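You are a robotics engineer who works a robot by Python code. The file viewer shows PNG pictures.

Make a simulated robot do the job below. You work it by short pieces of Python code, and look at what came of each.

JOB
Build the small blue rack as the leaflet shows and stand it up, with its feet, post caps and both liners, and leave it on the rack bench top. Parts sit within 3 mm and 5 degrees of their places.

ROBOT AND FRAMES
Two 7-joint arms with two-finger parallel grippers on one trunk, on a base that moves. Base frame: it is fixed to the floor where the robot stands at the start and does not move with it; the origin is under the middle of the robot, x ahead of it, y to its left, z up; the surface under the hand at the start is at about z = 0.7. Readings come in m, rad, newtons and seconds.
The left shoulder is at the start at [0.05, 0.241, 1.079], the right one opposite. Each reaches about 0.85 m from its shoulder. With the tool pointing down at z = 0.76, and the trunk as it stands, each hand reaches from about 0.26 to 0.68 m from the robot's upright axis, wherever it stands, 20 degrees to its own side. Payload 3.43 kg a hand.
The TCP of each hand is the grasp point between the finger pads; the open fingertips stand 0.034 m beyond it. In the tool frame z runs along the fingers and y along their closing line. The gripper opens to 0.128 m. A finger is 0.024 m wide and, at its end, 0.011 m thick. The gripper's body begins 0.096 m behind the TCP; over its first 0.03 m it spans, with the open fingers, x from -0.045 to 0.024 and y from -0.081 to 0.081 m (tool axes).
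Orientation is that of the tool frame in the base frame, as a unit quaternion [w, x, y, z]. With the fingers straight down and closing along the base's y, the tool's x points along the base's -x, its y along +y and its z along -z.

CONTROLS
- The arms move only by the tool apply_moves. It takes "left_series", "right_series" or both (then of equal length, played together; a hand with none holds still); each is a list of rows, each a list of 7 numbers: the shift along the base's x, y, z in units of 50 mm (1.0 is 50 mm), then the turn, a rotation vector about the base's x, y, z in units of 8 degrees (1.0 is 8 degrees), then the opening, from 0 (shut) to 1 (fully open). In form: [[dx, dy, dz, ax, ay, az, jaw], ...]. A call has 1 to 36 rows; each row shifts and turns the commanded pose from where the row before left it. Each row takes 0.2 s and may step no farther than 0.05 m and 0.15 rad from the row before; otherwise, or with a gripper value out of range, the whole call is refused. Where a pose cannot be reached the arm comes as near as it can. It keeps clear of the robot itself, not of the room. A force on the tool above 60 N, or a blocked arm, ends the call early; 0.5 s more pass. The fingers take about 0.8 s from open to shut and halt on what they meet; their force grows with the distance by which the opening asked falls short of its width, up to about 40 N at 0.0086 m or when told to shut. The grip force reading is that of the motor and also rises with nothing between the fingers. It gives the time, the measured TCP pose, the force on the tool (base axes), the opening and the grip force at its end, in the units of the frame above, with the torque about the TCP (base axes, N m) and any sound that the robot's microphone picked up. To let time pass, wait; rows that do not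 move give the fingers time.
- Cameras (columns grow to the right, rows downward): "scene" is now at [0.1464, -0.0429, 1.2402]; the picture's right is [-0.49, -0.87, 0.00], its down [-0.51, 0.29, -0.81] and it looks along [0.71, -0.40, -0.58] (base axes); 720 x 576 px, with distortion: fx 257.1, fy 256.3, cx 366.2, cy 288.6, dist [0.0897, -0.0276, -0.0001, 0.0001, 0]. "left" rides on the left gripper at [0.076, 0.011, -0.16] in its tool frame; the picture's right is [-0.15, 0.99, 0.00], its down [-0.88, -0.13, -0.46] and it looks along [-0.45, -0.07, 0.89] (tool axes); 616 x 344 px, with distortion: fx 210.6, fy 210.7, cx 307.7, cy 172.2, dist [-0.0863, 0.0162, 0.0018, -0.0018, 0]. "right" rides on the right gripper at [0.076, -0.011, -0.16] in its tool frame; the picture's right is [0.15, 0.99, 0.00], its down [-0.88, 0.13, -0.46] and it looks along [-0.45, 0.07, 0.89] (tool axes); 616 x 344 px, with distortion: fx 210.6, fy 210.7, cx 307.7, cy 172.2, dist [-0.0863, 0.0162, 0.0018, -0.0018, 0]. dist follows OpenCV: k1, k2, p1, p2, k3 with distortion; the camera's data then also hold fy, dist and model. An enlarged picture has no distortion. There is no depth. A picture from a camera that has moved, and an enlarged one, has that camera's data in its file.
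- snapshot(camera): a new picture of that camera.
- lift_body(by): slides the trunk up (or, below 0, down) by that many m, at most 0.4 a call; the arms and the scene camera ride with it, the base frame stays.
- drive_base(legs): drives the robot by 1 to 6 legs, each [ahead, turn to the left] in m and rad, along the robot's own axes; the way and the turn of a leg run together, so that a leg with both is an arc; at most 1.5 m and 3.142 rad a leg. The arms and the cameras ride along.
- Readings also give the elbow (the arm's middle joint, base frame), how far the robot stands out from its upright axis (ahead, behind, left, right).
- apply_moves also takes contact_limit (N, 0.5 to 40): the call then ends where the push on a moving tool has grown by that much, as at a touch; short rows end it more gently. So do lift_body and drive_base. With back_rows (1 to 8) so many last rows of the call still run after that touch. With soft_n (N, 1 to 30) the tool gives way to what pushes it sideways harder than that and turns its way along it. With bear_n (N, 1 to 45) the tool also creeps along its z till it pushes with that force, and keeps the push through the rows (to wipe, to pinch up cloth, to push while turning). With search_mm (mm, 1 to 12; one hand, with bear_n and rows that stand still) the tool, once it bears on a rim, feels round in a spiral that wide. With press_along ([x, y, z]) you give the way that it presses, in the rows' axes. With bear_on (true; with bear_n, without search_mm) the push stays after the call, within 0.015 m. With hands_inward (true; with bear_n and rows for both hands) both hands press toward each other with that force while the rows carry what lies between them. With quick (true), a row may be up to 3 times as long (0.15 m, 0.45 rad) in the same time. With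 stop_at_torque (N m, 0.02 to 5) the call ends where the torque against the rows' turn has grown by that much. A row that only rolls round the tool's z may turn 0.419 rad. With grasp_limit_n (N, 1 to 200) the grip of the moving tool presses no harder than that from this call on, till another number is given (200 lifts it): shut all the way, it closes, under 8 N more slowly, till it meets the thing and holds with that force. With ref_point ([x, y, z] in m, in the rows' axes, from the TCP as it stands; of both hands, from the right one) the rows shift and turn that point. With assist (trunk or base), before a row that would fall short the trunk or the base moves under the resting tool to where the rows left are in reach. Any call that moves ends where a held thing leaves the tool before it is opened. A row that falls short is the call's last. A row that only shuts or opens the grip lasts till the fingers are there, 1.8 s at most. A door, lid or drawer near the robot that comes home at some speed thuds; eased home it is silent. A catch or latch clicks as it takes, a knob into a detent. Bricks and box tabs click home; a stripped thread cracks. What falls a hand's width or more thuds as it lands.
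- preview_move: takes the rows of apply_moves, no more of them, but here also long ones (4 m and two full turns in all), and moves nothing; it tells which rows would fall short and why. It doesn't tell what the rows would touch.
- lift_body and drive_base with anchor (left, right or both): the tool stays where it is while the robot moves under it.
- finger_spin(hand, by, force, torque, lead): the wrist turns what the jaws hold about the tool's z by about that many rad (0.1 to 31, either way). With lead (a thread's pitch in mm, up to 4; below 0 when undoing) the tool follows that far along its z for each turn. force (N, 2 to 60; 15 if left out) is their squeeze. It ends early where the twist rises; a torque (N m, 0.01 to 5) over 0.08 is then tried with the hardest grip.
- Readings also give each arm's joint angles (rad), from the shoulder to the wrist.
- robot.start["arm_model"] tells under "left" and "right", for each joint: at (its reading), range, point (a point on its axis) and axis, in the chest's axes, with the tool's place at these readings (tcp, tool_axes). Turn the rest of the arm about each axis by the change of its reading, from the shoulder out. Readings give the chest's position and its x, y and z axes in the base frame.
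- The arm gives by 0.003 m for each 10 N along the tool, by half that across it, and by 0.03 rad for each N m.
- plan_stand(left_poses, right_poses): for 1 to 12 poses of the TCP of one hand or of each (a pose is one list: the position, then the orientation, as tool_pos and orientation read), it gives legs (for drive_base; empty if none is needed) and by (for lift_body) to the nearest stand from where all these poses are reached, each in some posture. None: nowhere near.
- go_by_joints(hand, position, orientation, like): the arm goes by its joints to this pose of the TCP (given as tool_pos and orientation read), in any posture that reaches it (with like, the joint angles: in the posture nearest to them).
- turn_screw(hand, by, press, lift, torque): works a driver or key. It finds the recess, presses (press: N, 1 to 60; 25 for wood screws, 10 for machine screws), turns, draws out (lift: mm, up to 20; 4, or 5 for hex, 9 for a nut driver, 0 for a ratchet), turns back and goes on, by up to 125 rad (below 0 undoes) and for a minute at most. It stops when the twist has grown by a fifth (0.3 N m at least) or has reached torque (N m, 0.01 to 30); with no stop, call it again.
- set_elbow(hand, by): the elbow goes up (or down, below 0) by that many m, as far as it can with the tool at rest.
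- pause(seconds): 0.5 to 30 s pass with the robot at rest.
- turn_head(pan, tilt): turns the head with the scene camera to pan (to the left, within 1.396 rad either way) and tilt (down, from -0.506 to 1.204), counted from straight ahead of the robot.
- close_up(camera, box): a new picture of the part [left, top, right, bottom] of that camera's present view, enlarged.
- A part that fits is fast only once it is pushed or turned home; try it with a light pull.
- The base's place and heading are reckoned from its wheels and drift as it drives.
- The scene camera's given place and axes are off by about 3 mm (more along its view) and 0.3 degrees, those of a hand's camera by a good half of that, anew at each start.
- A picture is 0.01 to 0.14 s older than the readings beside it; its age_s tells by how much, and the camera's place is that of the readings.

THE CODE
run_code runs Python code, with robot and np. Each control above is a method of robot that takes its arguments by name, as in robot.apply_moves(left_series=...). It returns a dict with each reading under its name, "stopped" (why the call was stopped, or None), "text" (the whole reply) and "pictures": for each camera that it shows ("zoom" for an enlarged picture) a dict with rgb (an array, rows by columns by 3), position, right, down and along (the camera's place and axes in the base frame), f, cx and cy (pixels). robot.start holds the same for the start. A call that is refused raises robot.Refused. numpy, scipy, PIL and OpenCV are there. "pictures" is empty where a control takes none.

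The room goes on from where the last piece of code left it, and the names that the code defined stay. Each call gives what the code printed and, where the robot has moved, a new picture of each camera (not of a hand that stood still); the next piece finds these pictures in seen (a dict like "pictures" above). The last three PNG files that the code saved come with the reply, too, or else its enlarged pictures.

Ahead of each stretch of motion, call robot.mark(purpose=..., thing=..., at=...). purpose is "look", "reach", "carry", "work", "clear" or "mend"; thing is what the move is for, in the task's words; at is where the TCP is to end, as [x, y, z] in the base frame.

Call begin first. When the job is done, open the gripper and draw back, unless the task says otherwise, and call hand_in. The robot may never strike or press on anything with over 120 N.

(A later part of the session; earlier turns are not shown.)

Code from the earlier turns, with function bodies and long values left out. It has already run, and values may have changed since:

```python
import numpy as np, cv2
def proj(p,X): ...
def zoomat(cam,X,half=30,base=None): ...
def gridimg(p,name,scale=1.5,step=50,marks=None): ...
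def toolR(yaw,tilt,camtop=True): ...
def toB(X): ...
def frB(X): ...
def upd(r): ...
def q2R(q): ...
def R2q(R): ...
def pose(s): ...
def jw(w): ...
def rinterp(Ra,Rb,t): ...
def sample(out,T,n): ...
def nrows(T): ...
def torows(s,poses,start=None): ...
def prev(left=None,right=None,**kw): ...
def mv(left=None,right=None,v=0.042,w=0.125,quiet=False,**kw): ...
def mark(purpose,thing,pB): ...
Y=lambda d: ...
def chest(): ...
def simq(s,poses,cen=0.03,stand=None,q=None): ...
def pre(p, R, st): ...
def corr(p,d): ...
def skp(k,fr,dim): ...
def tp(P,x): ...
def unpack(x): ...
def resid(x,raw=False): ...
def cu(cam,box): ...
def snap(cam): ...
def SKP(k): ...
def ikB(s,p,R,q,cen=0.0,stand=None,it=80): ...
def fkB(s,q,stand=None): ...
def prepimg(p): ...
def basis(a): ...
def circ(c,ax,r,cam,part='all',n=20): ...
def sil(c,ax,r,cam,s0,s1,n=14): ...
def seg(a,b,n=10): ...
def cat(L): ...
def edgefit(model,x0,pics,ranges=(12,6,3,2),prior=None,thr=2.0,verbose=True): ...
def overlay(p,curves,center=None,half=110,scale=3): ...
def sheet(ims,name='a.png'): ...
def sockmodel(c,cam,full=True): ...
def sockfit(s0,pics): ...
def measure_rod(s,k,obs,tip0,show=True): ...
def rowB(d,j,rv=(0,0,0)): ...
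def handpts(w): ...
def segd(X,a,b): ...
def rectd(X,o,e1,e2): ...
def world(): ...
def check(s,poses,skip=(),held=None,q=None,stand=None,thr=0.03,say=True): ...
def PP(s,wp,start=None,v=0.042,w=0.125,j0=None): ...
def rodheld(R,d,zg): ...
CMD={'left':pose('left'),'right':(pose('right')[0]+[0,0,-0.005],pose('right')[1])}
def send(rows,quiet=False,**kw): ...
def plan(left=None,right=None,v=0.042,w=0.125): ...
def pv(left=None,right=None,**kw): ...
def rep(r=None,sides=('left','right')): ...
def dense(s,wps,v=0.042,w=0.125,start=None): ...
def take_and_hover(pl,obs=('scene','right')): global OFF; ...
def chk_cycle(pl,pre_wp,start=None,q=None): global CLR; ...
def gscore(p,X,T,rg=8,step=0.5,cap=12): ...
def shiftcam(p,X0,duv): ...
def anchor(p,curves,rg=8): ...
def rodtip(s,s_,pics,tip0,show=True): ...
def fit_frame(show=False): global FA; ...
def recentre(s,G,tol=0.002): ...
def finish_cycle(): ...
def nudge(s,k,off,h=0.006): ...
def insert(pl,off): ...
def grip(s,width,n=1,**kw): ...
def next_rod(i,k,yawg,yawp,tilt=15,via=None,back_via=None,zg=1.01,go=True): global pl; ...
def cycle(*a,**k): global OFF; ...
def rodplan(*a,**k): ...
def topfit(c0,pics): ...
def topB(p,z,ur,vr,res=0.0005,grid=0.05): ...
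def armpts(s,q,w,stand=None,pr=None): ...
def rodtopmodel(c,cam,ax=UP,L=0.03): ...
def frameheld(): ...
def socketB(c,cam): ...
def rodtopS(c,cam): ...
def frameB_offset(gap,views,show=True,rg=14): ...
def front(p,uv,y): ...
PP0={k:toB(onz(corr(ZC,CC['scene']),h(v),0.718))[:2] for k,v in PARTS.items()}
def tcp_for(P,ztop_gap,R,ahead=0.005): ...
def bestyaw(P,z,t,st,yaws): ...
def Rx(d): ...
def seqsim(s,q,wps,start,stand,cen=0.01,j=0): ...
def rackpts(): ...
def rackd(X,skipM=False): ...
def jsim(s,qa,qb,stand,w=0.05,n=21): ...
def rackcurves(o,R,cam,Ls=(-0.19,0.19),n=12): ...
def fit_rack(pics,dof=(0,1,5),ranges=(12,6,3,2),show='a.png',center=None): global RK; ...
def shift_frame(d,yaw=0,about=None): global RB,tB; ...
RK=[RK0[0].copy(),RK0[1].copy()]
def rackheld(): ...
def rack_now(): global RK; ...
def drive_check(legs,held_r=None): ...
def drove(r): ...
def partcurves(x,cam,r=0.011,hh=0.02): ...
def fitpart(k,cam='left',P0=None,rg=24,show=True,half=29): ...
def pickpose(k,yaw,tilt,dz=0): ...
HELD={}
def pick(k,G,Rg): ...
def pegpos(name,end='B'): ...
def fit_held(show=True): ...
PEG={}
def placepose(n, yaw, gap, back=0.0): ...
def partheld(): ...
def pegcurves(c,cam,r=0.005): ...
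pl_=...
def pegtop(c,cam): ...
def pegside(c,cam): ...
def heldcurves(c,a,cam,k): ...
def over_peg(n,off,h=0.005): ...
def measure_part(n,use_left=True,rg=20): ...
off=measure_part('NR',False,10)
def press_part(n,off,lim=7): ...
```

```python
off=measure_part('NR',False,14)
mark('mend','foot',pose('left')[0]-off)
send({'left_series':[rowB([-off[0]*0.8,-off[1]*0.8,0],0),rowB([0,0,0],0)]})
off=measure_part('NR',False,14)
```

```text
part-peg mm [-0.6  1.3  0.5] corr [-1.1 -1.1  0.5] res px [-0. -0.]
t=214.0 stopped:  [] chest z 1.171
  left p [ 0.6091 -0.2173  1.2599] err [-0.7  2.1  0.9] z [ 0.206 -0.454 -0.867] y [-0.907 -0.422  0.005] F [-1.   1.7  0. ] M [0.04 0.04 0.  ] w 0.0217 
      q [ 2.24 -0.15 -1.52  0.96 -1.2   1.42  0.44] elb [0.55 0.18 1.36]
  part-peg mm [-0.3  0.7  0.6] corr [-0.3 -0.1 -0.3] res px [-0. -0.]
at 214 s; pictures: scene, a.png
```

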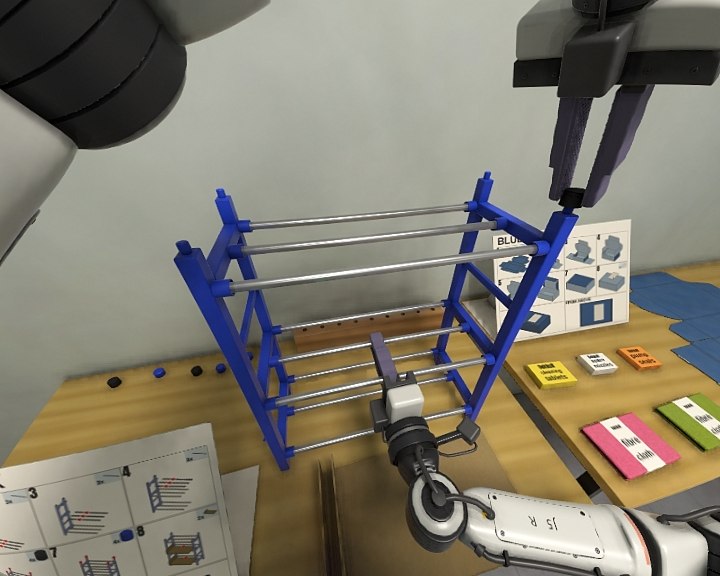

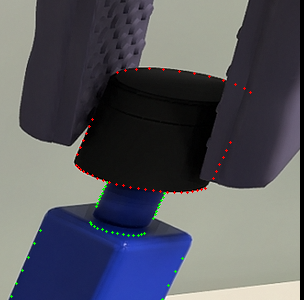

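```python
pn=zoomat('left',frB(PEG['NR']+[0.03,0.01,-0.03]),34)
ur=(0.58,0.72);vr=(-0.26,-0.17)
A_=topB(pl_,1.1764,ur,vr,0.00025,0.02);B_=topB(pn,1.1764,ur,vr,0.00025,0.02);C_=topB(pl_,1.2227,ur,vr,0.00025,0.02);D_=topB(pn,1.239,ur,vr,0.00025,0.02)
sheet([A_,B_,C_,D_])
```

```text
at 214 s; pictures: a.png
```

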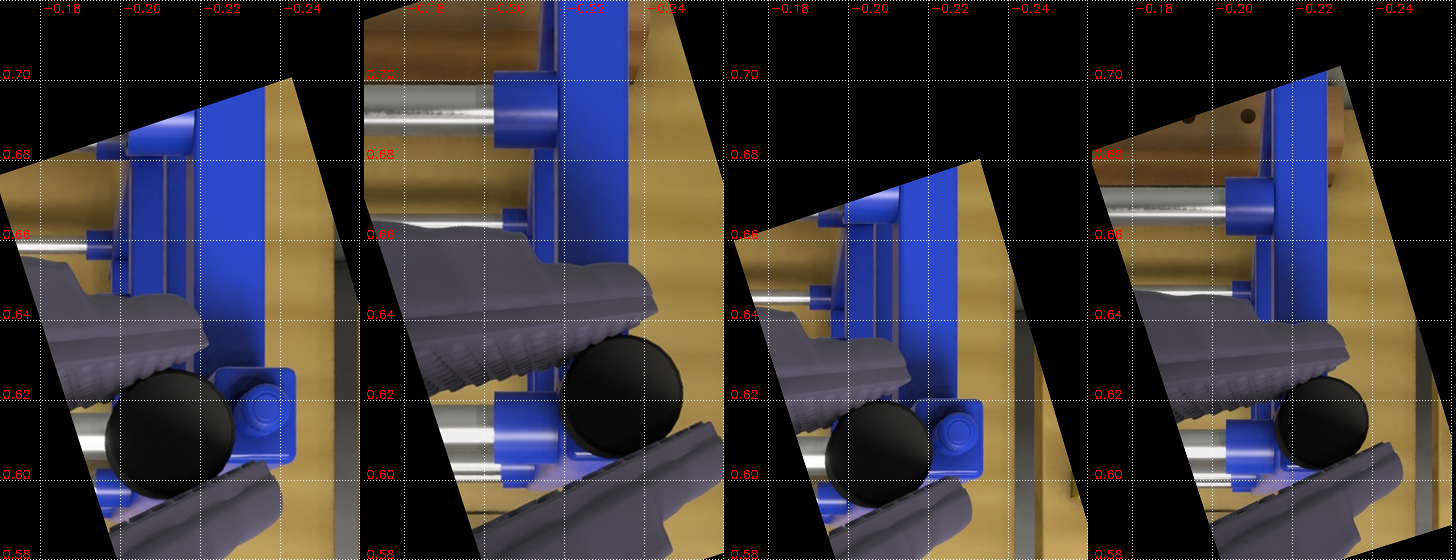

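```python
mark('work','foot',pose('left')[0]-[0,0,0.012])
ztop=pose('left')[0][2]-0.0006
r=send({'left_series':[rowB([-0.0012,0,0],0)]+[rowB([0,0,-0.002],0)]*10},contact_limit=8);print('depth',ztop-pose('left')[0][2]);rep(None,['right'])
p=zoomat('scene',frB(PEG['NR']),48);sheet([overlay(p,[],PEG['NR'],130,2)],'b.png')
```

```text
t=216.4 stopped: stopped in row 10 (left hand): the force on the tool changed by as much as was asked; the commanded  ['heard: snap'] chest z 1.171
  left p [ 0.6078 -0.2174  1.2489] err [0. 0. 0.] z [ 0.211 -0.455 -0.865] y [-0.906 -0.423  0.001] F [0.1 0.8 0.6] M [-0.02 -0.03  0.03] w 0.0217 
      q [ 2.23 -0.13 -1.52  1.01 -1.22  1.39  0.48] elb [0.56 0.18 1.36]
depth 0.010400000000000187
  right p [ 0.6752 -0.0214  0.9358] err [-0.5  1.3  0. ] z [1.    0.001 0.   ] y [ 0.  0. -1.] F [-0.1 -0.3 -3.6] M [-0.05  0.1  -0.04] w 0.0109 
      q [ 0.74  0.41 -1.59  1.98 -0.84 -1.21  0.01] elb [ 0.32 -0.3   0.96]
at 216 s; pictures: scene, left, b.png
```

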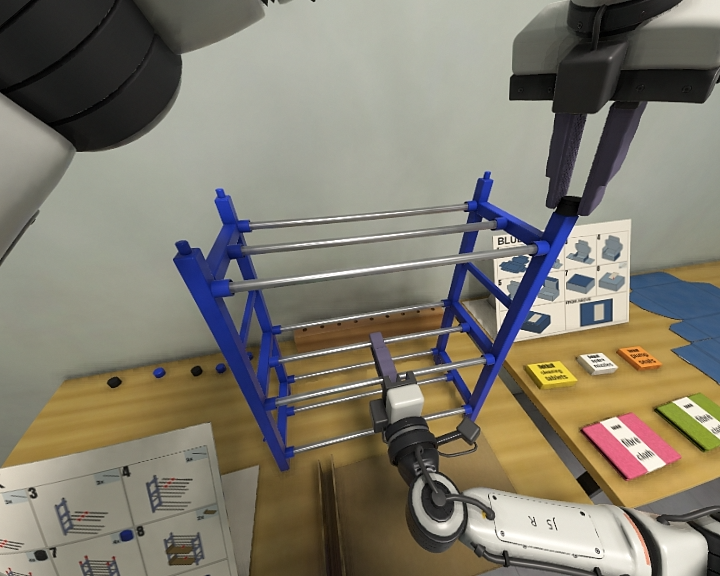

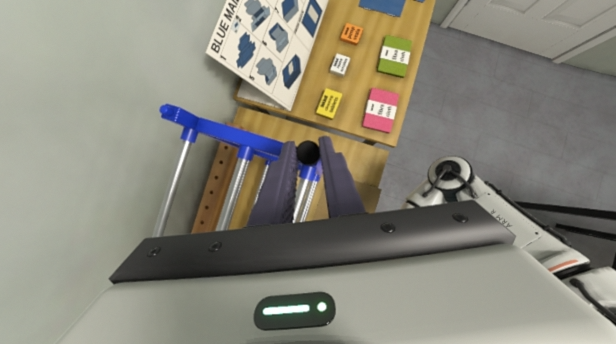

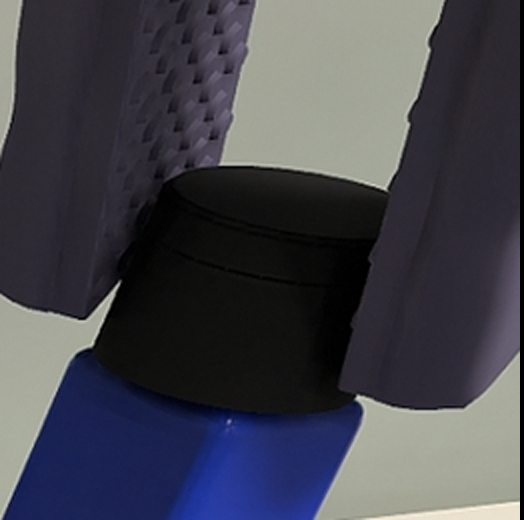

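```python
def rackpts():
    L=[]
    for u in (-0.082,0.082):
        for l in (-0.2085,0.2085):L.append(((u,-0.280,l),(u,0.228,l),0.012))
    for hh in (-0.231,0,0.1756):
        for u in (-0.082,0,0.082):L.append(((u,hh,-0.2),(u,hh,0.2),0.006))
        for l in (-0.2085,0.2085):L.append(((-0.082,hh,l),(0.082,hh,l),0.012))
    for u in (-0.041,0.041):L.append(((u,0.1756,0.21),(u,0.195,0.248),0.008))
    return L
def pickpose(k,yaw,tilt,dz=0):
    R=toolR(yaw,tilt);return tcp_for(PP0[k],0.7018+dz,R,0.002),R
def part_plan(k,n,yawg,yawp,tilt,out,back):
    p,R=CMD['left'];G,Rg=pickpose(k,yawg,tilt)
    go=[dict(p=p+[0,0,0.045],j=jw(0.042),r=0.025)]+out+[dict(p=G+[0,0,0.09],R=Rg,r=0.04),dict(p=G+[0,0,0.03],v=0.022)]
    Rp=toolR(yawp,tilt);f=np.array([np.cos(np.radians(yawp)),np.sin(np.radians(yawp)),0]);loc=Rg.T@(np.r_[PP0[k],0.70]-G)
    H=PEG[n]+[0,0,0.014]-0.025*f-Rp@loc
    carry=[dict(p=G+[0,0,0.07],R=Rg,r=0.04)]+back+[dict(p=H-0.03*f+[0,0,0.025],R=Rp,r=0.03),dict(p=H,v=0.022)]
    return dict(k=k,n=n,G=G,Rg=Rg,go=go,carry=carry,H=H,Rp=Rp,f=f,loc=loc,yawg=yawg,tilt=tilt)
def part_check(pp):
    P=PP('left',pp['go']+[dict(p=pp['G'])],CMD['left'],j0=jw(0.04));Q,b1=check('left',P[2:],thr=0.04,skip=['bench']);print('     elbow',fkB('left',Q[-1])[2][3].round(2))
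    P=PP('left',pp['carry'],(pp['G'],pp['Rg']),j0=jw(0.022));Q,b2=check('left',P[:-3],thr=0.04,skip=['bench'],q=Q[-1],held=np.array([np.r_[pp['loc'],0.012]]))
    t=pv(left=pp['go']+[dict(p=pp['G'],r=0)]+pp['carry']+[dict(p=pp['H']+0.025*pp['f']-[0,0,0.026])]);print('  preview',t)
    return t=='ok' and min(v_[0] for b in(b1,b2) for v_ in b.values())>0.007
RT=lambda y,t:toolR(y,t)
pp=part_plan('f2','FL',-10,-55,60,[dict(p=[0.72,0.27,1.31],R=RT(-50,60),r=0.07),dict(p=[0.84,0.40,1.05],R=RT(-25,60),r=0.08)],[dict(p=[0.81,0.37,1.10],R=RT(-35,60),r=0.08)])
part_check(pp)
```

```text
left 60 rows; q [ 1.19  1.24 -1.85  1.32 -1.88  0.44  0.57] m 0.17 err 0.000 {'rack': (0.034, 'hand', 0)}
     elbow [0.56 0.55 1.12]
   left 33 rows; q [ 2.1   1.02 -1.16  1.57 -1.28  1.88  0.14] m 0.10 err 0.000 {'rack': (0.033, 'held', 32)}
  preview ok
at 216 s; pictures: scene
```

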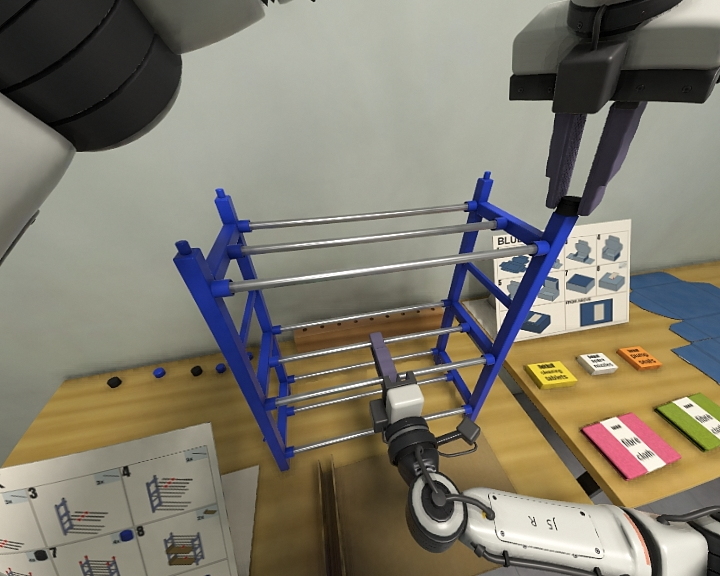

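```python
def thing(k): return 'foot' if k[0]=='f' else 'post cap'
def part_fetch(pp,release=True):
    global off
    k=pp['k']
    if release:mark('clear',thing(HELD['k']),pp['go'][0]['p']);grip('left',0.04,quiet=True)
    mark('reach',thing(k),pp['G']);r=mv(left=pp['go'])
    if r.get('stopped'):return False
    x,im=fitpart(k,rg=40);print('  part',x,(x-PP0[k])*1000)
    if np.linalg.norm(x-PP0[k])>0.009:sheet([im]);return False
    PP0[k]=x;G,Rg=pickpose(k,pp['yawg'],pp['tilt']);e=pose('left')[0]-CMD['left'][0]
    if not pick(k,G-e*[0.5,0.5,1],Rg):print('bad grip');return False
    im2=fit_held();sheet([im,im2],'b.png')
    if np.linalg.norm(HELD['vis']-HELD['loc'])>0.003:print('held fit doubtful');return False
    d=pp['Rp']@(pp['loc']-HELD['vis'])
    for w_ in pp['carry'][-2:]:w_['p']=w_['p']+d
    mark('carry',thing(k),pp['H']+0.025*pp['f']-[0,0,0.025]);r=mv(left=pp['carry'])
    if r.get('stopped'):return False
    off=measure_part(pp['n']);return True
part_fetch(pp)
```

```text
t=224.2 stopped:  [] chest z 1.175
  left p [0.9003 0.4353 0.7675] err [ 0.3 -0.7  0.3] z [ 0.486 -0.088 -0.869] y [-0.179 -0.984 -0.001] F [-0.7  0.7 -0.4] M [-0.   -0.02  0.  ] w 0.0416 
      q [ 1.42  1.26 -2.07  1.38 -1.82  0.46  0.56] elb [0.56 0.55 1.15]
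  part [0.907  0.4308] [-1.4136 -3.6985]
t=226.3 stopped:  [] chest z 1.175
  left p [0.8987 0.4322 0.7367] err [ 0.3 -0.5 -0.3] z [ 0.488 -0.087 -0.868] y [-0.172 -0.985  0.002] F [0.  0.6 0. ] M [ 0.01 -0.03  0.03] w 0.0218 
      q [ 1.34  1.2  -2.07  1.32 -1.86  0.39  0.64] elb [0.57 0.54 1.14]
  part in tool [-9.9  0.  36.6]
  held part seen at [-10.6  -0.   36.2]
t=230.4 stopped:  [] chest z 1.173
  left p [0.759  0.2142 1.2737] err [-1.  -2.6  0.6] z [ 0.282 -0.404 -0.87 ] y [-0.819 -0.574  0.001] F [-0.4 -0.3 -0.7] M [-0.01 -0.01  0.01] w 0.0218 
      q [ 2.23  1.03 -1.42  1.59 -1.22  1.74  0.12] elb [0.58 0.51 1.28]
  part-peg mm [-15.2  20.1  14.6] corr [0.3 1.9 0.1] res px [ 0.   0.   0.1 -0. ]
at 230 s; pictures: scene, left, b.png, a.png
```

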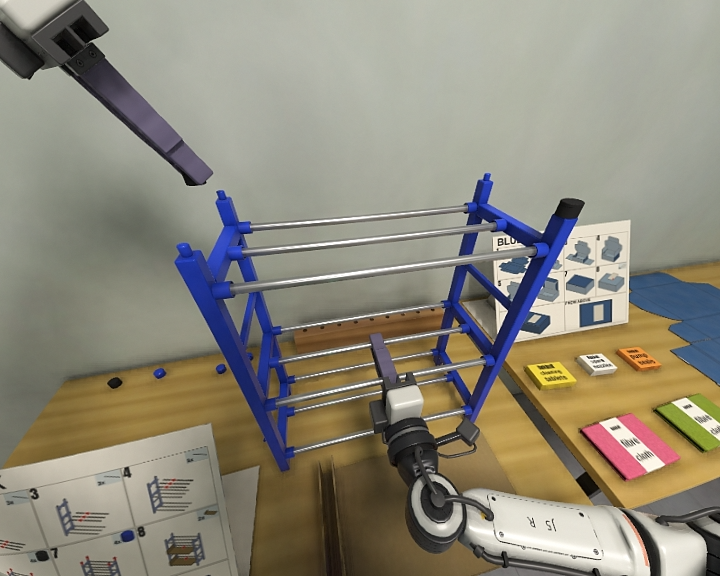

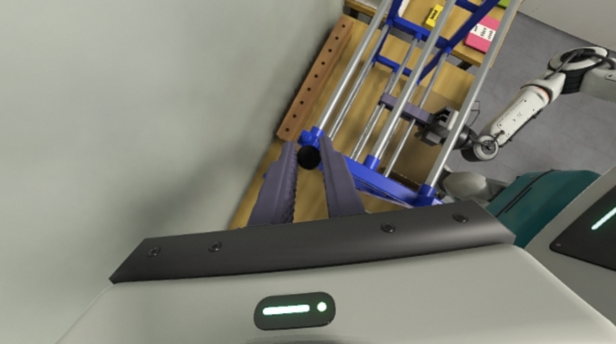

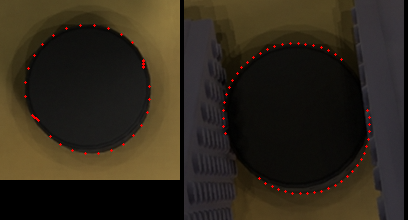

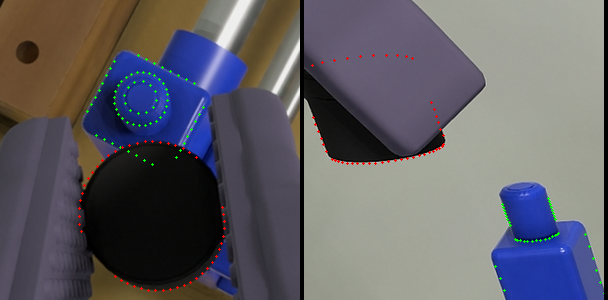

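```python
def part_seat(n,off,lim=8):
    k=HELD['k'];p0,R0=pose('left');tipv=p0+R0@HELD['vis'];goal=tipv-off   # where the part's mouth is when it meets the peg top
    cur=lambda:pose('left')[0]+pose('left')[1]@HELD['vis']-goal
    d=-off+[0,0,0.0035]
    send({'left_series':[rowB(d*[0.4,0.4,0.15],0),rowB(d*[0.45,0.45,0.35],0),rowB(d*[0.15,0.15,0.5],0),rowB([0,0,0],0)]},quiet=True)
    for it in range(3):
        e=cur();print('  off mm',(e*1000).round(1))
        if np.hypot(*e[:2])<0.0009 and e[2]<0.0055:break
        dz=-max(e[2]-0.0025,0) if e[2]>0.001 else 0.001
        send({'left_series':[rowB([-e[0]*0.8,-e[1]*0.8,dz],0),rowB([0,0,0],0)]},quiet=True)
    e=cur();o2=measure_part(n,False,8)
    if np.hypot(*e[:2])>0.0015 or np.linalg.norm(o2-e)>0.002:print('doubtful');return False
    c0=CMD['left'];mark('work',thing(k),pose('left')[0]-[0,0,e[2]+0.011])
    r=send({'left_series':[rowB([0,0,-0.003],0)]*9},contact_limit=lim);e=cur();sn='snap' in r['text']
    CMD['left']=(np.r_[c0[0][:2],pose('left')[0][2]],c0[1])
    print('  end off mm',(e*1000).round(1),'SNAP' if sn else 'no snap');GOAL[0]=goal
    p=zoomat('scene',frB(PEG[n]),48);sheet([overlay(p,[],PEG[n],130,1)],'b.png');return sn
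GOAL=[None]
part_seat('FL',off)
```

```text
off mm [1.9 0.6 2.8]
  off mm [0.7 1.4 3. ]
  off mm [ 0.2 -0.8  1.7]
  part-peg mm [ 0.5 -1.6  1.8] corr [ 0.2 -0.8  0.1] res px [-0.  0.]
t=233.7 stopped: stopped in row 4 (left hand): the force on the tool changed by as much as was asked; the commanded p [] chest z 1.173
  left p [0.7742 0.1958 1.2557] err [0. 0. 0.] z [ 0.285 -0.411 -0.866] y [-0.819 -0.574  0.002] F [ 0.4  1.5 -0.7] M [ 0.01 -0.04  0.02] w 0.0218 
      q [ 2.2   1.01 -1.46  1.59 -1.24  1.66  0.12] elb [0.58 0.5  1.28]
  end off mm [ 0.1  1.5 -3.3] no snap
at 234 s; pictures: scene, left, a.png, b.png
```

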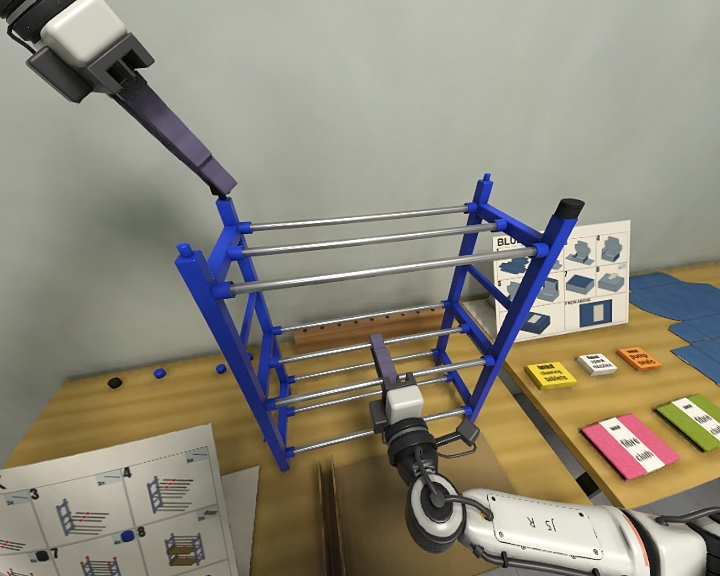

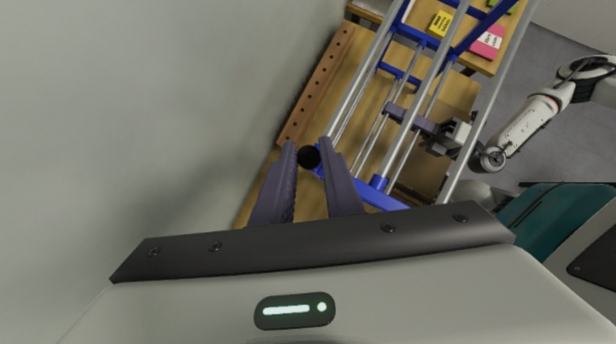

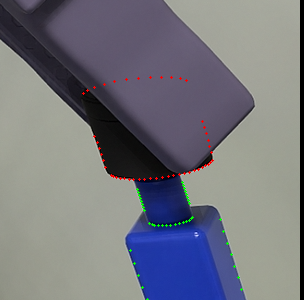

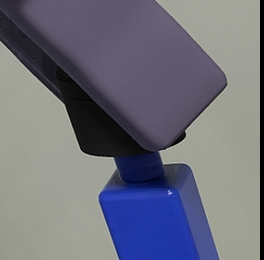

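```python
o2=measure_part('FL',False,12);rep(None,['right'])
p=zoomat('scene',frB(PEG['FL']),48);sheet([overlay(p,[],PEG['FL'],80,3),overlay(zoomat('left',frB(PEG['FL']),29),[],scale=1)],'b.png')
```

```text
part-peg mm [ 1.4 -0.1 -0.6] corr [ 1.2 -1.6  2.7] res px [-0.  0.]
  right p [ 0.6754 -0.0216  0.9358] err [-0.3  1.2  0. ] z [ 1.    -0.001  0.002] y [ 0.002  0.    -1.   ] F [ 0.8 -0.1 -4. ] M [0.   0.03 0.08] w 0.0109 
      q [ 0.73  0.41 -1.59  1.98 -0.85 -1.21  0.02] elb [ 0.32 -0.3   0.96]
at 234 s; pictures: a.png, b.png
```

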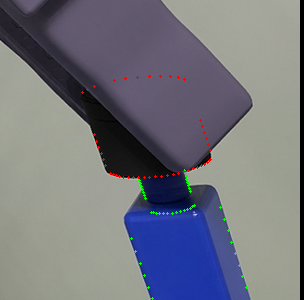

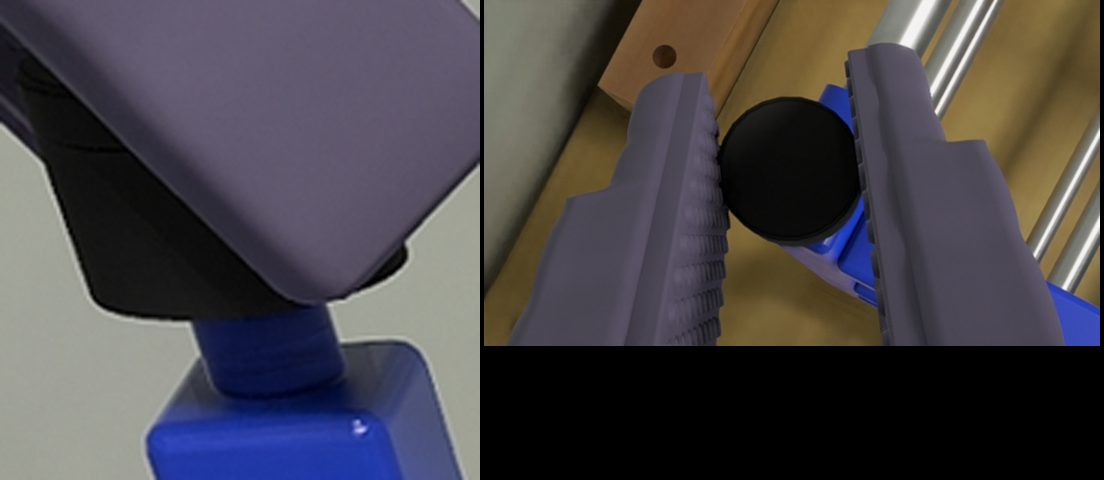

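```python
def push_more(n,lim=16,nr=7):
    c0=CMD['left'];cur=lambda:pose('left')[0]+pose('left')[1]@HELD['vis']-GOAL[0]
    r=send({'left_series':[rowB([0,0,-0.003],0)]*nr},contact_limit=lim);e=cur();sn='snap' in r['text']
    if r.get('stopped'):CMD['left']=(np.r_[c0[0][:2],pose('left')[0][2]],c0[1])
    print('  end off mm',(e*1000).round(1),'SNAP' if sn else 'no snap')
    p=zoomat('scene',frB(PEG[n]),48);sheet([overlay(p,[],PEG[n],80,2)],'b.png');return sn
push_more('FL')
```

```text
t=235.7 stopped: stopped in row 7 (left hand): the force on the tool changed by as much as was asked; the commanded p ['heard: snap'] chest z 1.173
  left p [0.774  0.1952 1.2495] err [0. 0. 0.] z [ 0.289 -0.411 -0.864] y [-0.818 -0.576  0.001] F [0.7 2.5 0.6] M [ 0.01 -0.07  0.01] w 0.0218 
      q [ 2.18  1.02 -1.46  1.62 -1.25  1.64  0.13] elb [0.58 0.5  1.28]
  end off mm [ 0.1  0.8 -9.5] SNAP
at 236 s; pictures: scene, left, b.png
```

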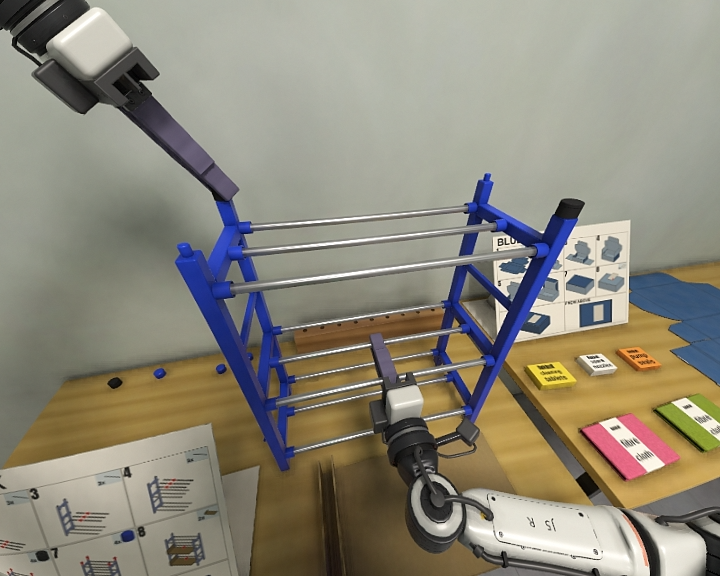

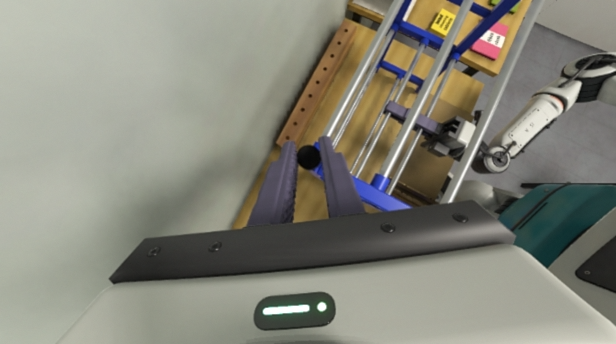

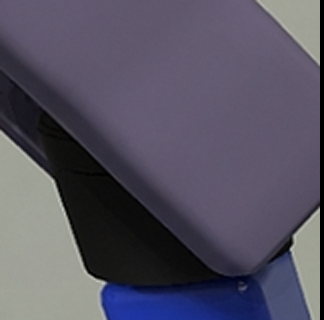

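```python
part_seat.__defaults__=(14,)
PP0['f3']=PP0['f3']+[-0.001,-0.002]
pp=part_plan('f3','NL',5,-75,60,[dict(p=[0.78,0.34,1.27],R=RT(-40,60),r=0.07),dict(p=[0.87,0.56,1.0],R=RT(-5,60),r=0.08)],[dict(p=[0.80,0.48,1.08],R=RT(-25,60),r=0.08),dict(p=[0.66,0.33,1.29],R=RT(-62,60),r=0.06)])
if part_check(pp):part_fetch(pp)
```

```text
left 42 rows; q [ 1.05  1.25 -1.8   0.82 -1.05  0.42 -0.16] m 0.19 err 0.000 {'wall': (0.033, 'hand', 41), 'rack': (0.033, 'hand', 0)}
     elbow [0.55 0.55 1.11]
   left 41 rows; q [ 2.28  1.19 -1.17  1.9  -0.86  1.87  0.14] m 0.00 err 0.000 {'wall': (0.034, 'hand', 1), 'rack': (0.033, 'held', 40)}
  preview ok
t=241.2 stopped:  [] chest z 1.176
  left p [0.9109 0.6211 0.7633] err [ 0.1  0.1 -3.9] z [ 0.497  0.04  -0.867] y [ 0.085 -0.996  0.003] F [ 0.5  0.5 -0.2] M [-0.03  0.01  0.  ] w 0.0415 
      q [ 1.3   1.29 -2.07  0.91 -1.02  0.42 -0.12] elb [0.55 0.56 1.14]
  part [0.9226 0.624 ] [3.2322 2.1486]
t=243.5 stopped:  [] chest z 1.176
  left p [0.9138 0.6213 0.7377] err [-0.2 -1.9 -3.5] z [ 0.496  0.042 -0.867] y [ 0.086 -0.996  0.001] F [-0.6 -0.8  0.5] M [-0.02 -0.02  0.  ] w 0.0215 
      q [ 1.15  1.22 -1.98  0.78 -0.87  0.4  -0.26] elb [0.56 0.54 1.12]
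  part in tool [-11.3  -2.1  37. ]
  held part seen at [-10.2  -1.2  37.6]
t=248.4 stopped:  [] chest z 1.169
  left p [0.6046 0.222  1.2695] err [-0.6 -0.9 -4.7] z [ 0.128 -0.481 -0.867] y [-0.965 -0.264  0.004] F [-1.4  0.7 -0.4] M [-0.02 -0.02  0.  ] w 0.0215 
      q [ 2.23  1.18 -1.18  1.95 -0.88  1.81  0.16] elb [0.55 0.54 1.26]
  part-peg mm [-9.1 24.2  9.5] corr [-1.9  0.8  0.3] res px [-0. -0. -0.  0.]
at 248 s; pictures: scene, left, b.png, a.png
```

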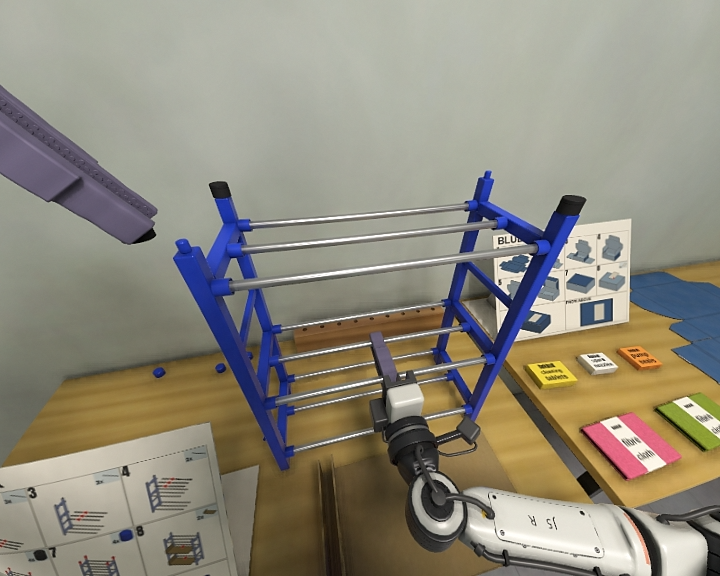

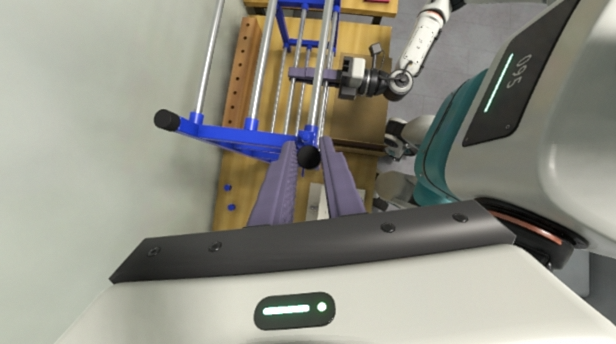

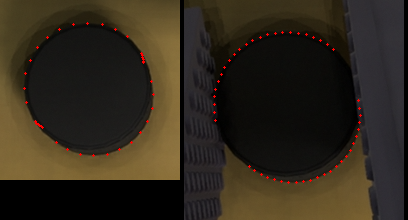

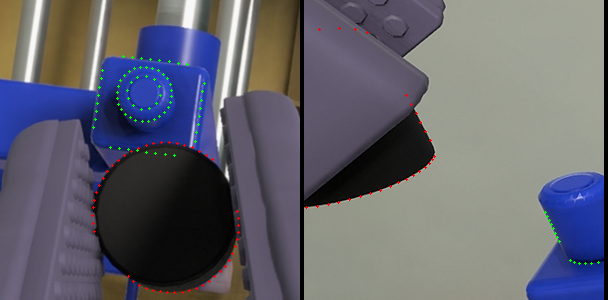

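```python
part_seat('NL',off)
```

```text
off mm [ 1.2 -0.4  6.2]
  off mm [-0.6 -0.   1.4]
  part-peg mm [0.2 0.5 3.7] corr [0.8 0.5 2.3] res px [0. 0.]
doubtful
at 250 s; pictures: scene, left, a.png
```

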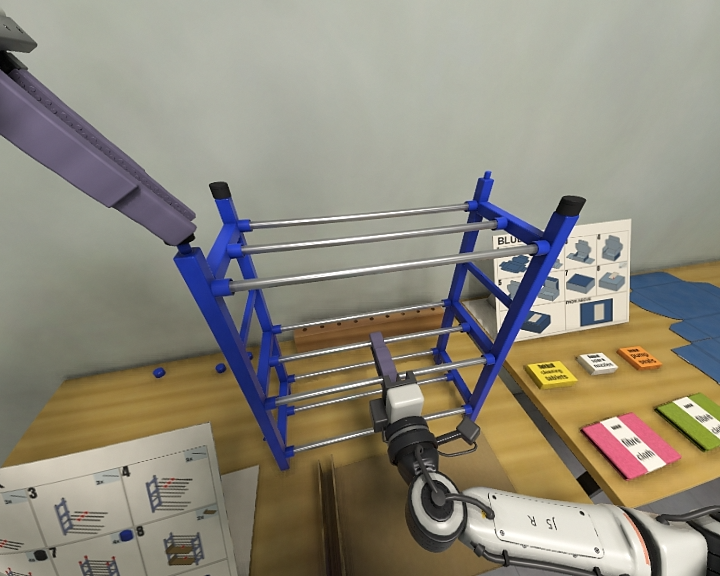

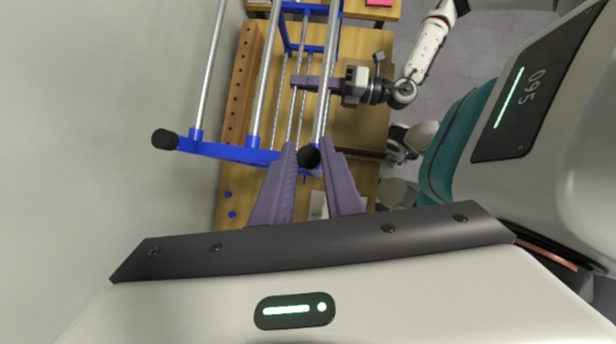

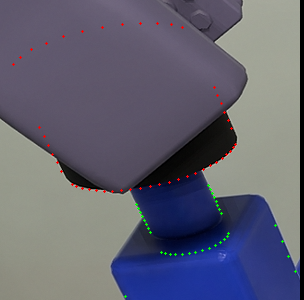

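```python
GOAL[0]=pose('left')[0]+pose('left')[1]@HELD['vis']-np.array([-0.0006,0,0.0014])
mark('work','foot',pose('left')[0]-[0,0,0.012])
push_more('NL',15,9)
```

```text
t=252.4 stopped: stopped in row 8 (left hand): the force on the tool changed by as much as was asked; the commanded p ['heard: snap'] chest z 1.170
  left p [0.6133 0.1976 1.2488] err [0. 0. 0.] z [ 0.133 -0.488 -0.863] y [-0.964 -0.265  0.001] F [0.5 0.8 1.4] M [ 0.02 -0.04  0.04] w 0.0215 
      q [ 2.2   1.17 -1.22  2.   -0.93  1.72  0.17] elb [0.55 0.54 1.26]
  end off mm [ -0.2  -0.5 -11.1] SNAP
at 252 s; pictures: scene, left, b.png
```

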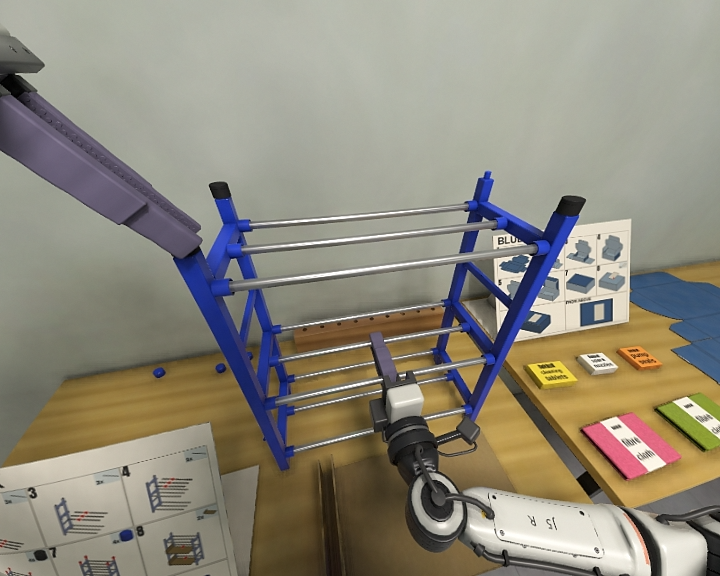

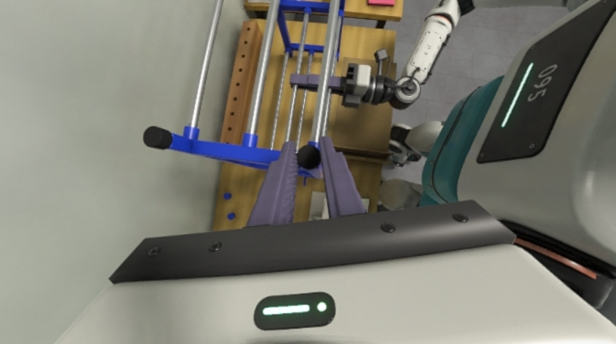

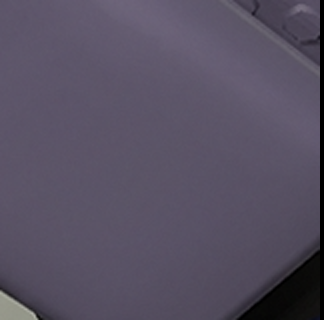

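```python
CMD['left']=(CMD['left'][0]-[0,0,0.003],CMD['left'][1])
PP0['f4']=np.array([0.5522,0.7118]);PP0['c4']=np.array([0.6107,0.7068])
pp=part_plan('f4','FR',-40,-55,45,[dict(p=[0.62,0.40,1.27],R=RT(-62,55),r=0.07),dict(p=[0.56,0.70,1.08],R=RT(-40,48),r=0.07),dict(p=[0.53,0.725,0.92],R=RT(-40,45),r=0.04)],
   [dict(p=[0.54,0.725,1.02],R=RT(-40,45),r=0.06),dict(p=[0.66,0.42,1.25],R=RT(-45,45),r=0.08),dict(p=[0.70,0.22,1.31],R=RT(-50,45),r=0.06)])
part_check(pp)
```

```text
left 48 rows; q [ 2.27  2.4  -2.15  0.78 -1.11  1.41 -1.96] m 0.00 err 0.003 {'leaflet': (0.016, 'hand', 37), 'rack': (0.032, 'hand', 0)}
     elbow [0.29 0.58 1.02]
   left 65 rows; q [-0.76  2.57  1.3   1.4  -1.38  0.96  0.86] m 0.00 err 0.265 {'leaflet': (0.024, 'hand', 8), 'rack': (0.032, 'held', 64)}
  preview left hand would fall short: row 4, 5, 6, 7, 8, 9, 10 (row 4: joint 1, 6 at its end (1 is at the shoulder); short by 0.071 m and 0.087 rad; another posture of the arm reaches the last pose; with assist the robot looks for a place from which the rows are in reac
at 252 s; pictures: scene
```

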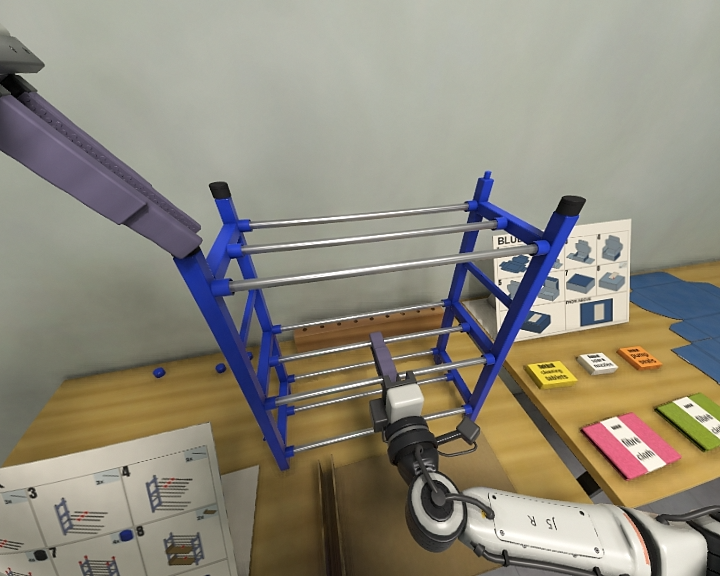

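```python
def mk4(k,n,yawg,tilt,yawp,ymid):
    G,Rg=pickpose(k,yawg,tilt)
    return part_plan(k,n,yawg,yawp,tilt,[dict(p=[0.70,0.33,1.26],R=RT(-55,tilt),r=0.06),dict(p=[0.70,0.62,1.09],R=RT(ymid,tilt),r=0.07),dict(p=[G[0]+0.01,0.745,0.97],R=RT(yawg,tilt),r=0.05)],
   [dict(p=[G[0]+0.01,0.745,1.0],R=RT(yawg,tilt),r=0.06),dict(p=[0.72,0.58,1.14],R=RT(ymid,tilt),r=0.08),dict(p=[0.72,0.27,1.315],R=RT(-50,tilt),r=0.06)])
for yawg,ymid in ((-40,-20),(-25,-10),(-55,-35)):
    pp=mk4('f4','FR',yawg,45,-55,ymid);print(yawg);part_check(pp)
```

```text
-40
   left 50 rows; q [ 2.31  2.42 -2.1   0.78 -1.19  1.44 -1.95] m 0.09 err 0.000 {'leaflet': (0.016, 'hand', 31), 'rack': (0.028, 'hand', 0)}
     elbow [0.29 0.58 1.01]
   left 67 rows; q [-0.76  2.57  1.3   1.39 -1.38  0.97  0.86] m 0.00 err 0.268 {'leaflet': (0.034, 'hand', 7), 'rack': (0.032, 'held', 66)}
  preview ok
-25
   left 50 rows; q [ 2.97  2.57 -1.16  0.95 -2.45  1.86 -1.88] m 0.00 err 0.017 {'leaflet': (0.015, 'hand', 32), 'rack': (0.028, 'hand', 0)}
     elbow [0.37 0.51 0.93]
   left 67 rows; q [ 2.07  0.08 -1.37  1.07 -1.6   1.31  0.5 ] m 0.00 err 0.017 {'leaflet': (0.031, 'hand', 3), 'rack': (0.032, 'held', 66)}
  preview left hand would fall short: row 28, 29, 30, 31 (row 28: joint 2 at its end (1 is at the shoulder); short by 0.08 m and 0.0 rad; another posture of the arm reaches the last pose; with assist the robot looks for a place from which the rows are in reach)
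-55
   left 50 rows; q [ 2.62  2.12 -2.35  0.16 -1.27  1.69 -2.37] m 0.13 err 0.002 {'leaflet': (0.016, 'hand', 31), 'rack': (0.028, 'hand', 0)}
     elbow [0.4  0.6  1.03]
   left 67 rows; q [-0.76  2.57  1.31  1.39 -1.39  0.97  0.87] m 0.00 err 0.270 {'leaflet': (0.032, 'held', 15), 'rack': (0.032, 'held', 66)}
  preview ok
at 252 s; pictures: scene
```

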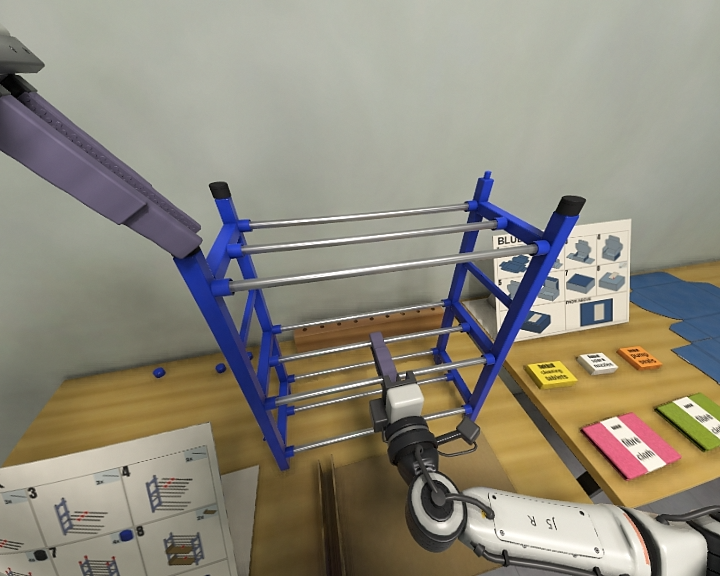

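```python
def mk4(k,n,yawg,tilt,yawp,ymid):
    G,Rg=pickpose(k,yawg,tilt)
    return part_plan(k,n,yawg,yawp,tilt,[dict(p=[0.70,0.33,1.26],R=RT(-55,tilt),r=0.06),dict(p=[0.70,0.62,1.12],R=RT(ymid,tilt),r=0.07),dict(p=[G[0]+0.005,0.75,1.01],R=RT(yawg,tilt),r=0.05)],
   [dict(p=[G[0]+0.005,0.75,1.02],R=RT(yawg,tilt),r=0.06),dict(p=[0.72,0.58,1.15],R=RT(ymid,tilt),r=0.08),dict(p=[0.72,0.27,1.315],R=RT(-50,tilt),r=0.06)])
def part_carry(pp):
    global off
    t=pv(left=pp['carry']+[dict(p=pp['H']+0.025*pp['f']-[0,0,0.026])])
    if t!='ok':print(t);return False
    mark('carry',thing(pp['k']),pp['H']+0.025*pp['f']-[0,0,0.025]);r=mv(left=pp['carry'])
    if r.get('stopped'):return False
    off=measure_part(pp['n']);return True
def part_fetch(pp,release=True,carry=True):
    k=pp['k']
    if release:mark('clear',thing(HELD['k']),pp['go'][0]['p']);grip('left',0.04,quiet=True)
    mark('reach',thing(k),pp['G']);r=mv(left=pp['go'])
    if r.get('stopped') or np.linalg.norm(pose('left')[0]-CMD['left'][0])>0.008:return False
    x,im=fitpart(k,rg=44);print('  part',x,(x-PP0[k])*1000)
    if np.linalg.norm(x-PP0[k])>0.009:sheet([im]);return False
    PP0[k]=x;G,Rg=pickpose(k,pp['yawg'],pp['tilt']);e=pose('left')[0]-CMD['left'][0]
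    if not pick(k,G-e*[0.5,0.5,1],Rg):print('bad grip');return False
    im2=fit_held();sheet([im,im2],'b.png')
    if np.linalg.norm(HELD['vis']-HELD['loc'])>0.003:print('held fit doubtful');return False
    d=pp['Rp']@(pp['loc']-HELD['vis'])
    for w_ in pp['carry'][-2:]:w_['p']=w_['p']+d
    return part_carry(pp) if carry else True
pp=mk4('f4','FR',-42,45,-55,-22)
if part_check(pp):part_fetch(pp)
```

```text
left 52 rows; q [ 2.32  2.39 -2.11  0.73 -1.19  1.47 -1.99] m 0.12 err 0.000 {'leaflet': (0.024, 'hand', 41), 'rack': (0.028, 'hand', 0)}
     elbow [0.3  0.58 1.02]
   left 69 rows; q [-0.83  2.57  1.39  1.37 -1.44  1.05  0.88] m 0.00 err 0.274 {'leaflet': (0.034, 'hand', 7), 'rack': (0.031, 'held', 68)}
  preview ok
t=258.8 stopped:  [] chest z 1.171
  left p [0.5397 0.7234 0.7706] err [ 0.6 -0.2  6.3] z [ 0.524 -0.472 -0.709] y [-0.67  -0.742 -0.001] F [0.1 0.  0.1] M [-0.01  0.01  0.  ] w 0.042 
      q [ 2.3   2.44 -1.94  0.88 -1.32  1.54 -1.86] elb [0.28 0.58 1.01]
  part [0.5524 0.7106] [ 0.1696 -1.2209]
t=261.2 stopped:  [] chest z 1.170
  left p [0.5392 0.7211 0.7325] err [ 0.1 -1.3  4.4] z [ 0.524 -0.471 -0.71 ] y [-0.668 -0.744 -0.   ] F [0.1 0.  0.3] M [0.   0.03 0.01] w 0.0218 
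      q [ 2.39  2.42 -2.02  0.74 -1.33  1.51 -1.96] elb [0.3  0.57 1.  ]
  part in tool [-11.6  -0.3  34.3]
  held part seen at [-11.8   0.1  34.1]
t=268.8 stopped:  [] chest z 1.171
  left p [ 0.7553 -0.1995  1.2714] err [ 0.3 -2.9  2.1] z [ 0.405 -0.58  -0.707] y [-0.819 -0.574  0.002] F [-0.4 -0.1  1. ] M [ 0.01 -0.04 -0.02] w 0.0218 
      q [ 1.91 -0.02 -1.13  0.98 -1.86  1.4   0.44] elb [0.62 0.19 1.28]
  part-peg mm [-16.9  19.7  18.2] corr [-2.8  2.2  2.1] res px [-0.8  0.4  1.2  0.2]
at 269 s; pictures: scene, left, b.png, a.png
```

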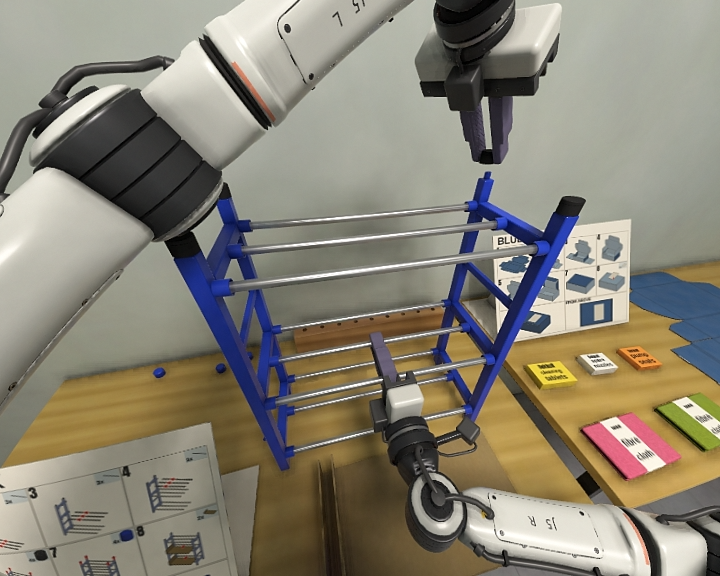

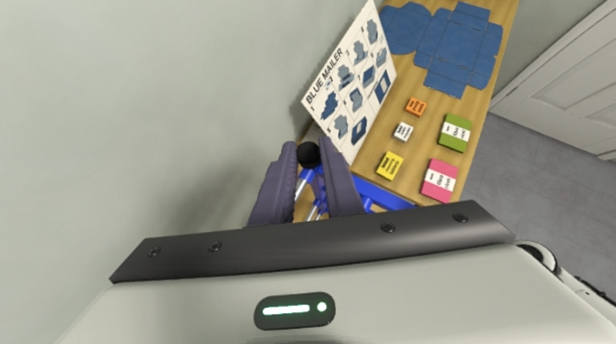

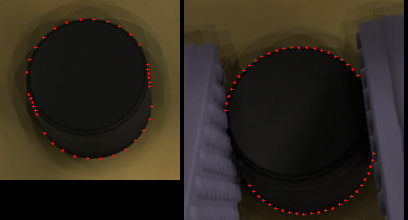

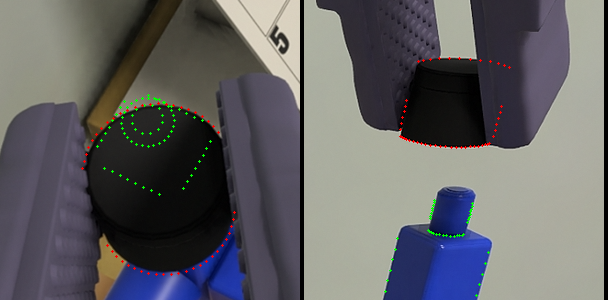

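```python
rep(None,['right'])
p0,R0=pose('left')
r=upd(robot.set_elbow(hand='left',by=0.08));rep(r)
CMD['left']=pose('left')
pn=zoomat('left',frB(PEG['FR']+[-0.035,0.02,-0.05]),45)
gridimg(pn,'a.png',2,0,marks=frB(rackcurves(*RK,toB(pn['position']))[0]))
```

```text
right p [ 0.6756 -0.0219  0.9358] err [-0.1  0.9  0. ] z [ 1.    -0.001  0.   ] y [ 0.    -0.002 -1.   ] F [-0.4 -1.1 -4.6] M [ 0.08 -0.11  0.26] w 0.0109 
      q [ 0.74  0.41 -1.59  1.98 -0.84 -1.21  0.01] elb [ 0.32 -0.3   0.95]
t=270.3 stopped:  ['the left forearm leant on something, up to 4 N'] chest z 1.169
  left p [ 0.7565 -0.2005  1.2698] err [ 1.4 -3.9  0.5] z [ 0.406 -0.579 -0.707] y [-0.817 -0.576  0.003] F [0.  0.  0.2] M [ 0.02 -0.03 -0.02] w 0.0218 
      q [ 2.26  0.01 -1.81  0.97 -1.17  1.05  0.42] elb [0.57 0.22 1.36]
  right p [ 0.6757 -0.0219  0.9358] err [-0.   0.9  0. ] z [ 1.    -0.001  0.   ] y [ 0.    -0.002 -1.   ] F [ 0.5 -0.4 -4.5] M [0.02 0.07 0.03] w 0.0109 
      q [ 0.74  0.41 -1.59  1.99 -0.84 -1.21  0.  ] elb [ 0.32 -0.3   0.95]
at 270 s; pictures: scene, a.png
```

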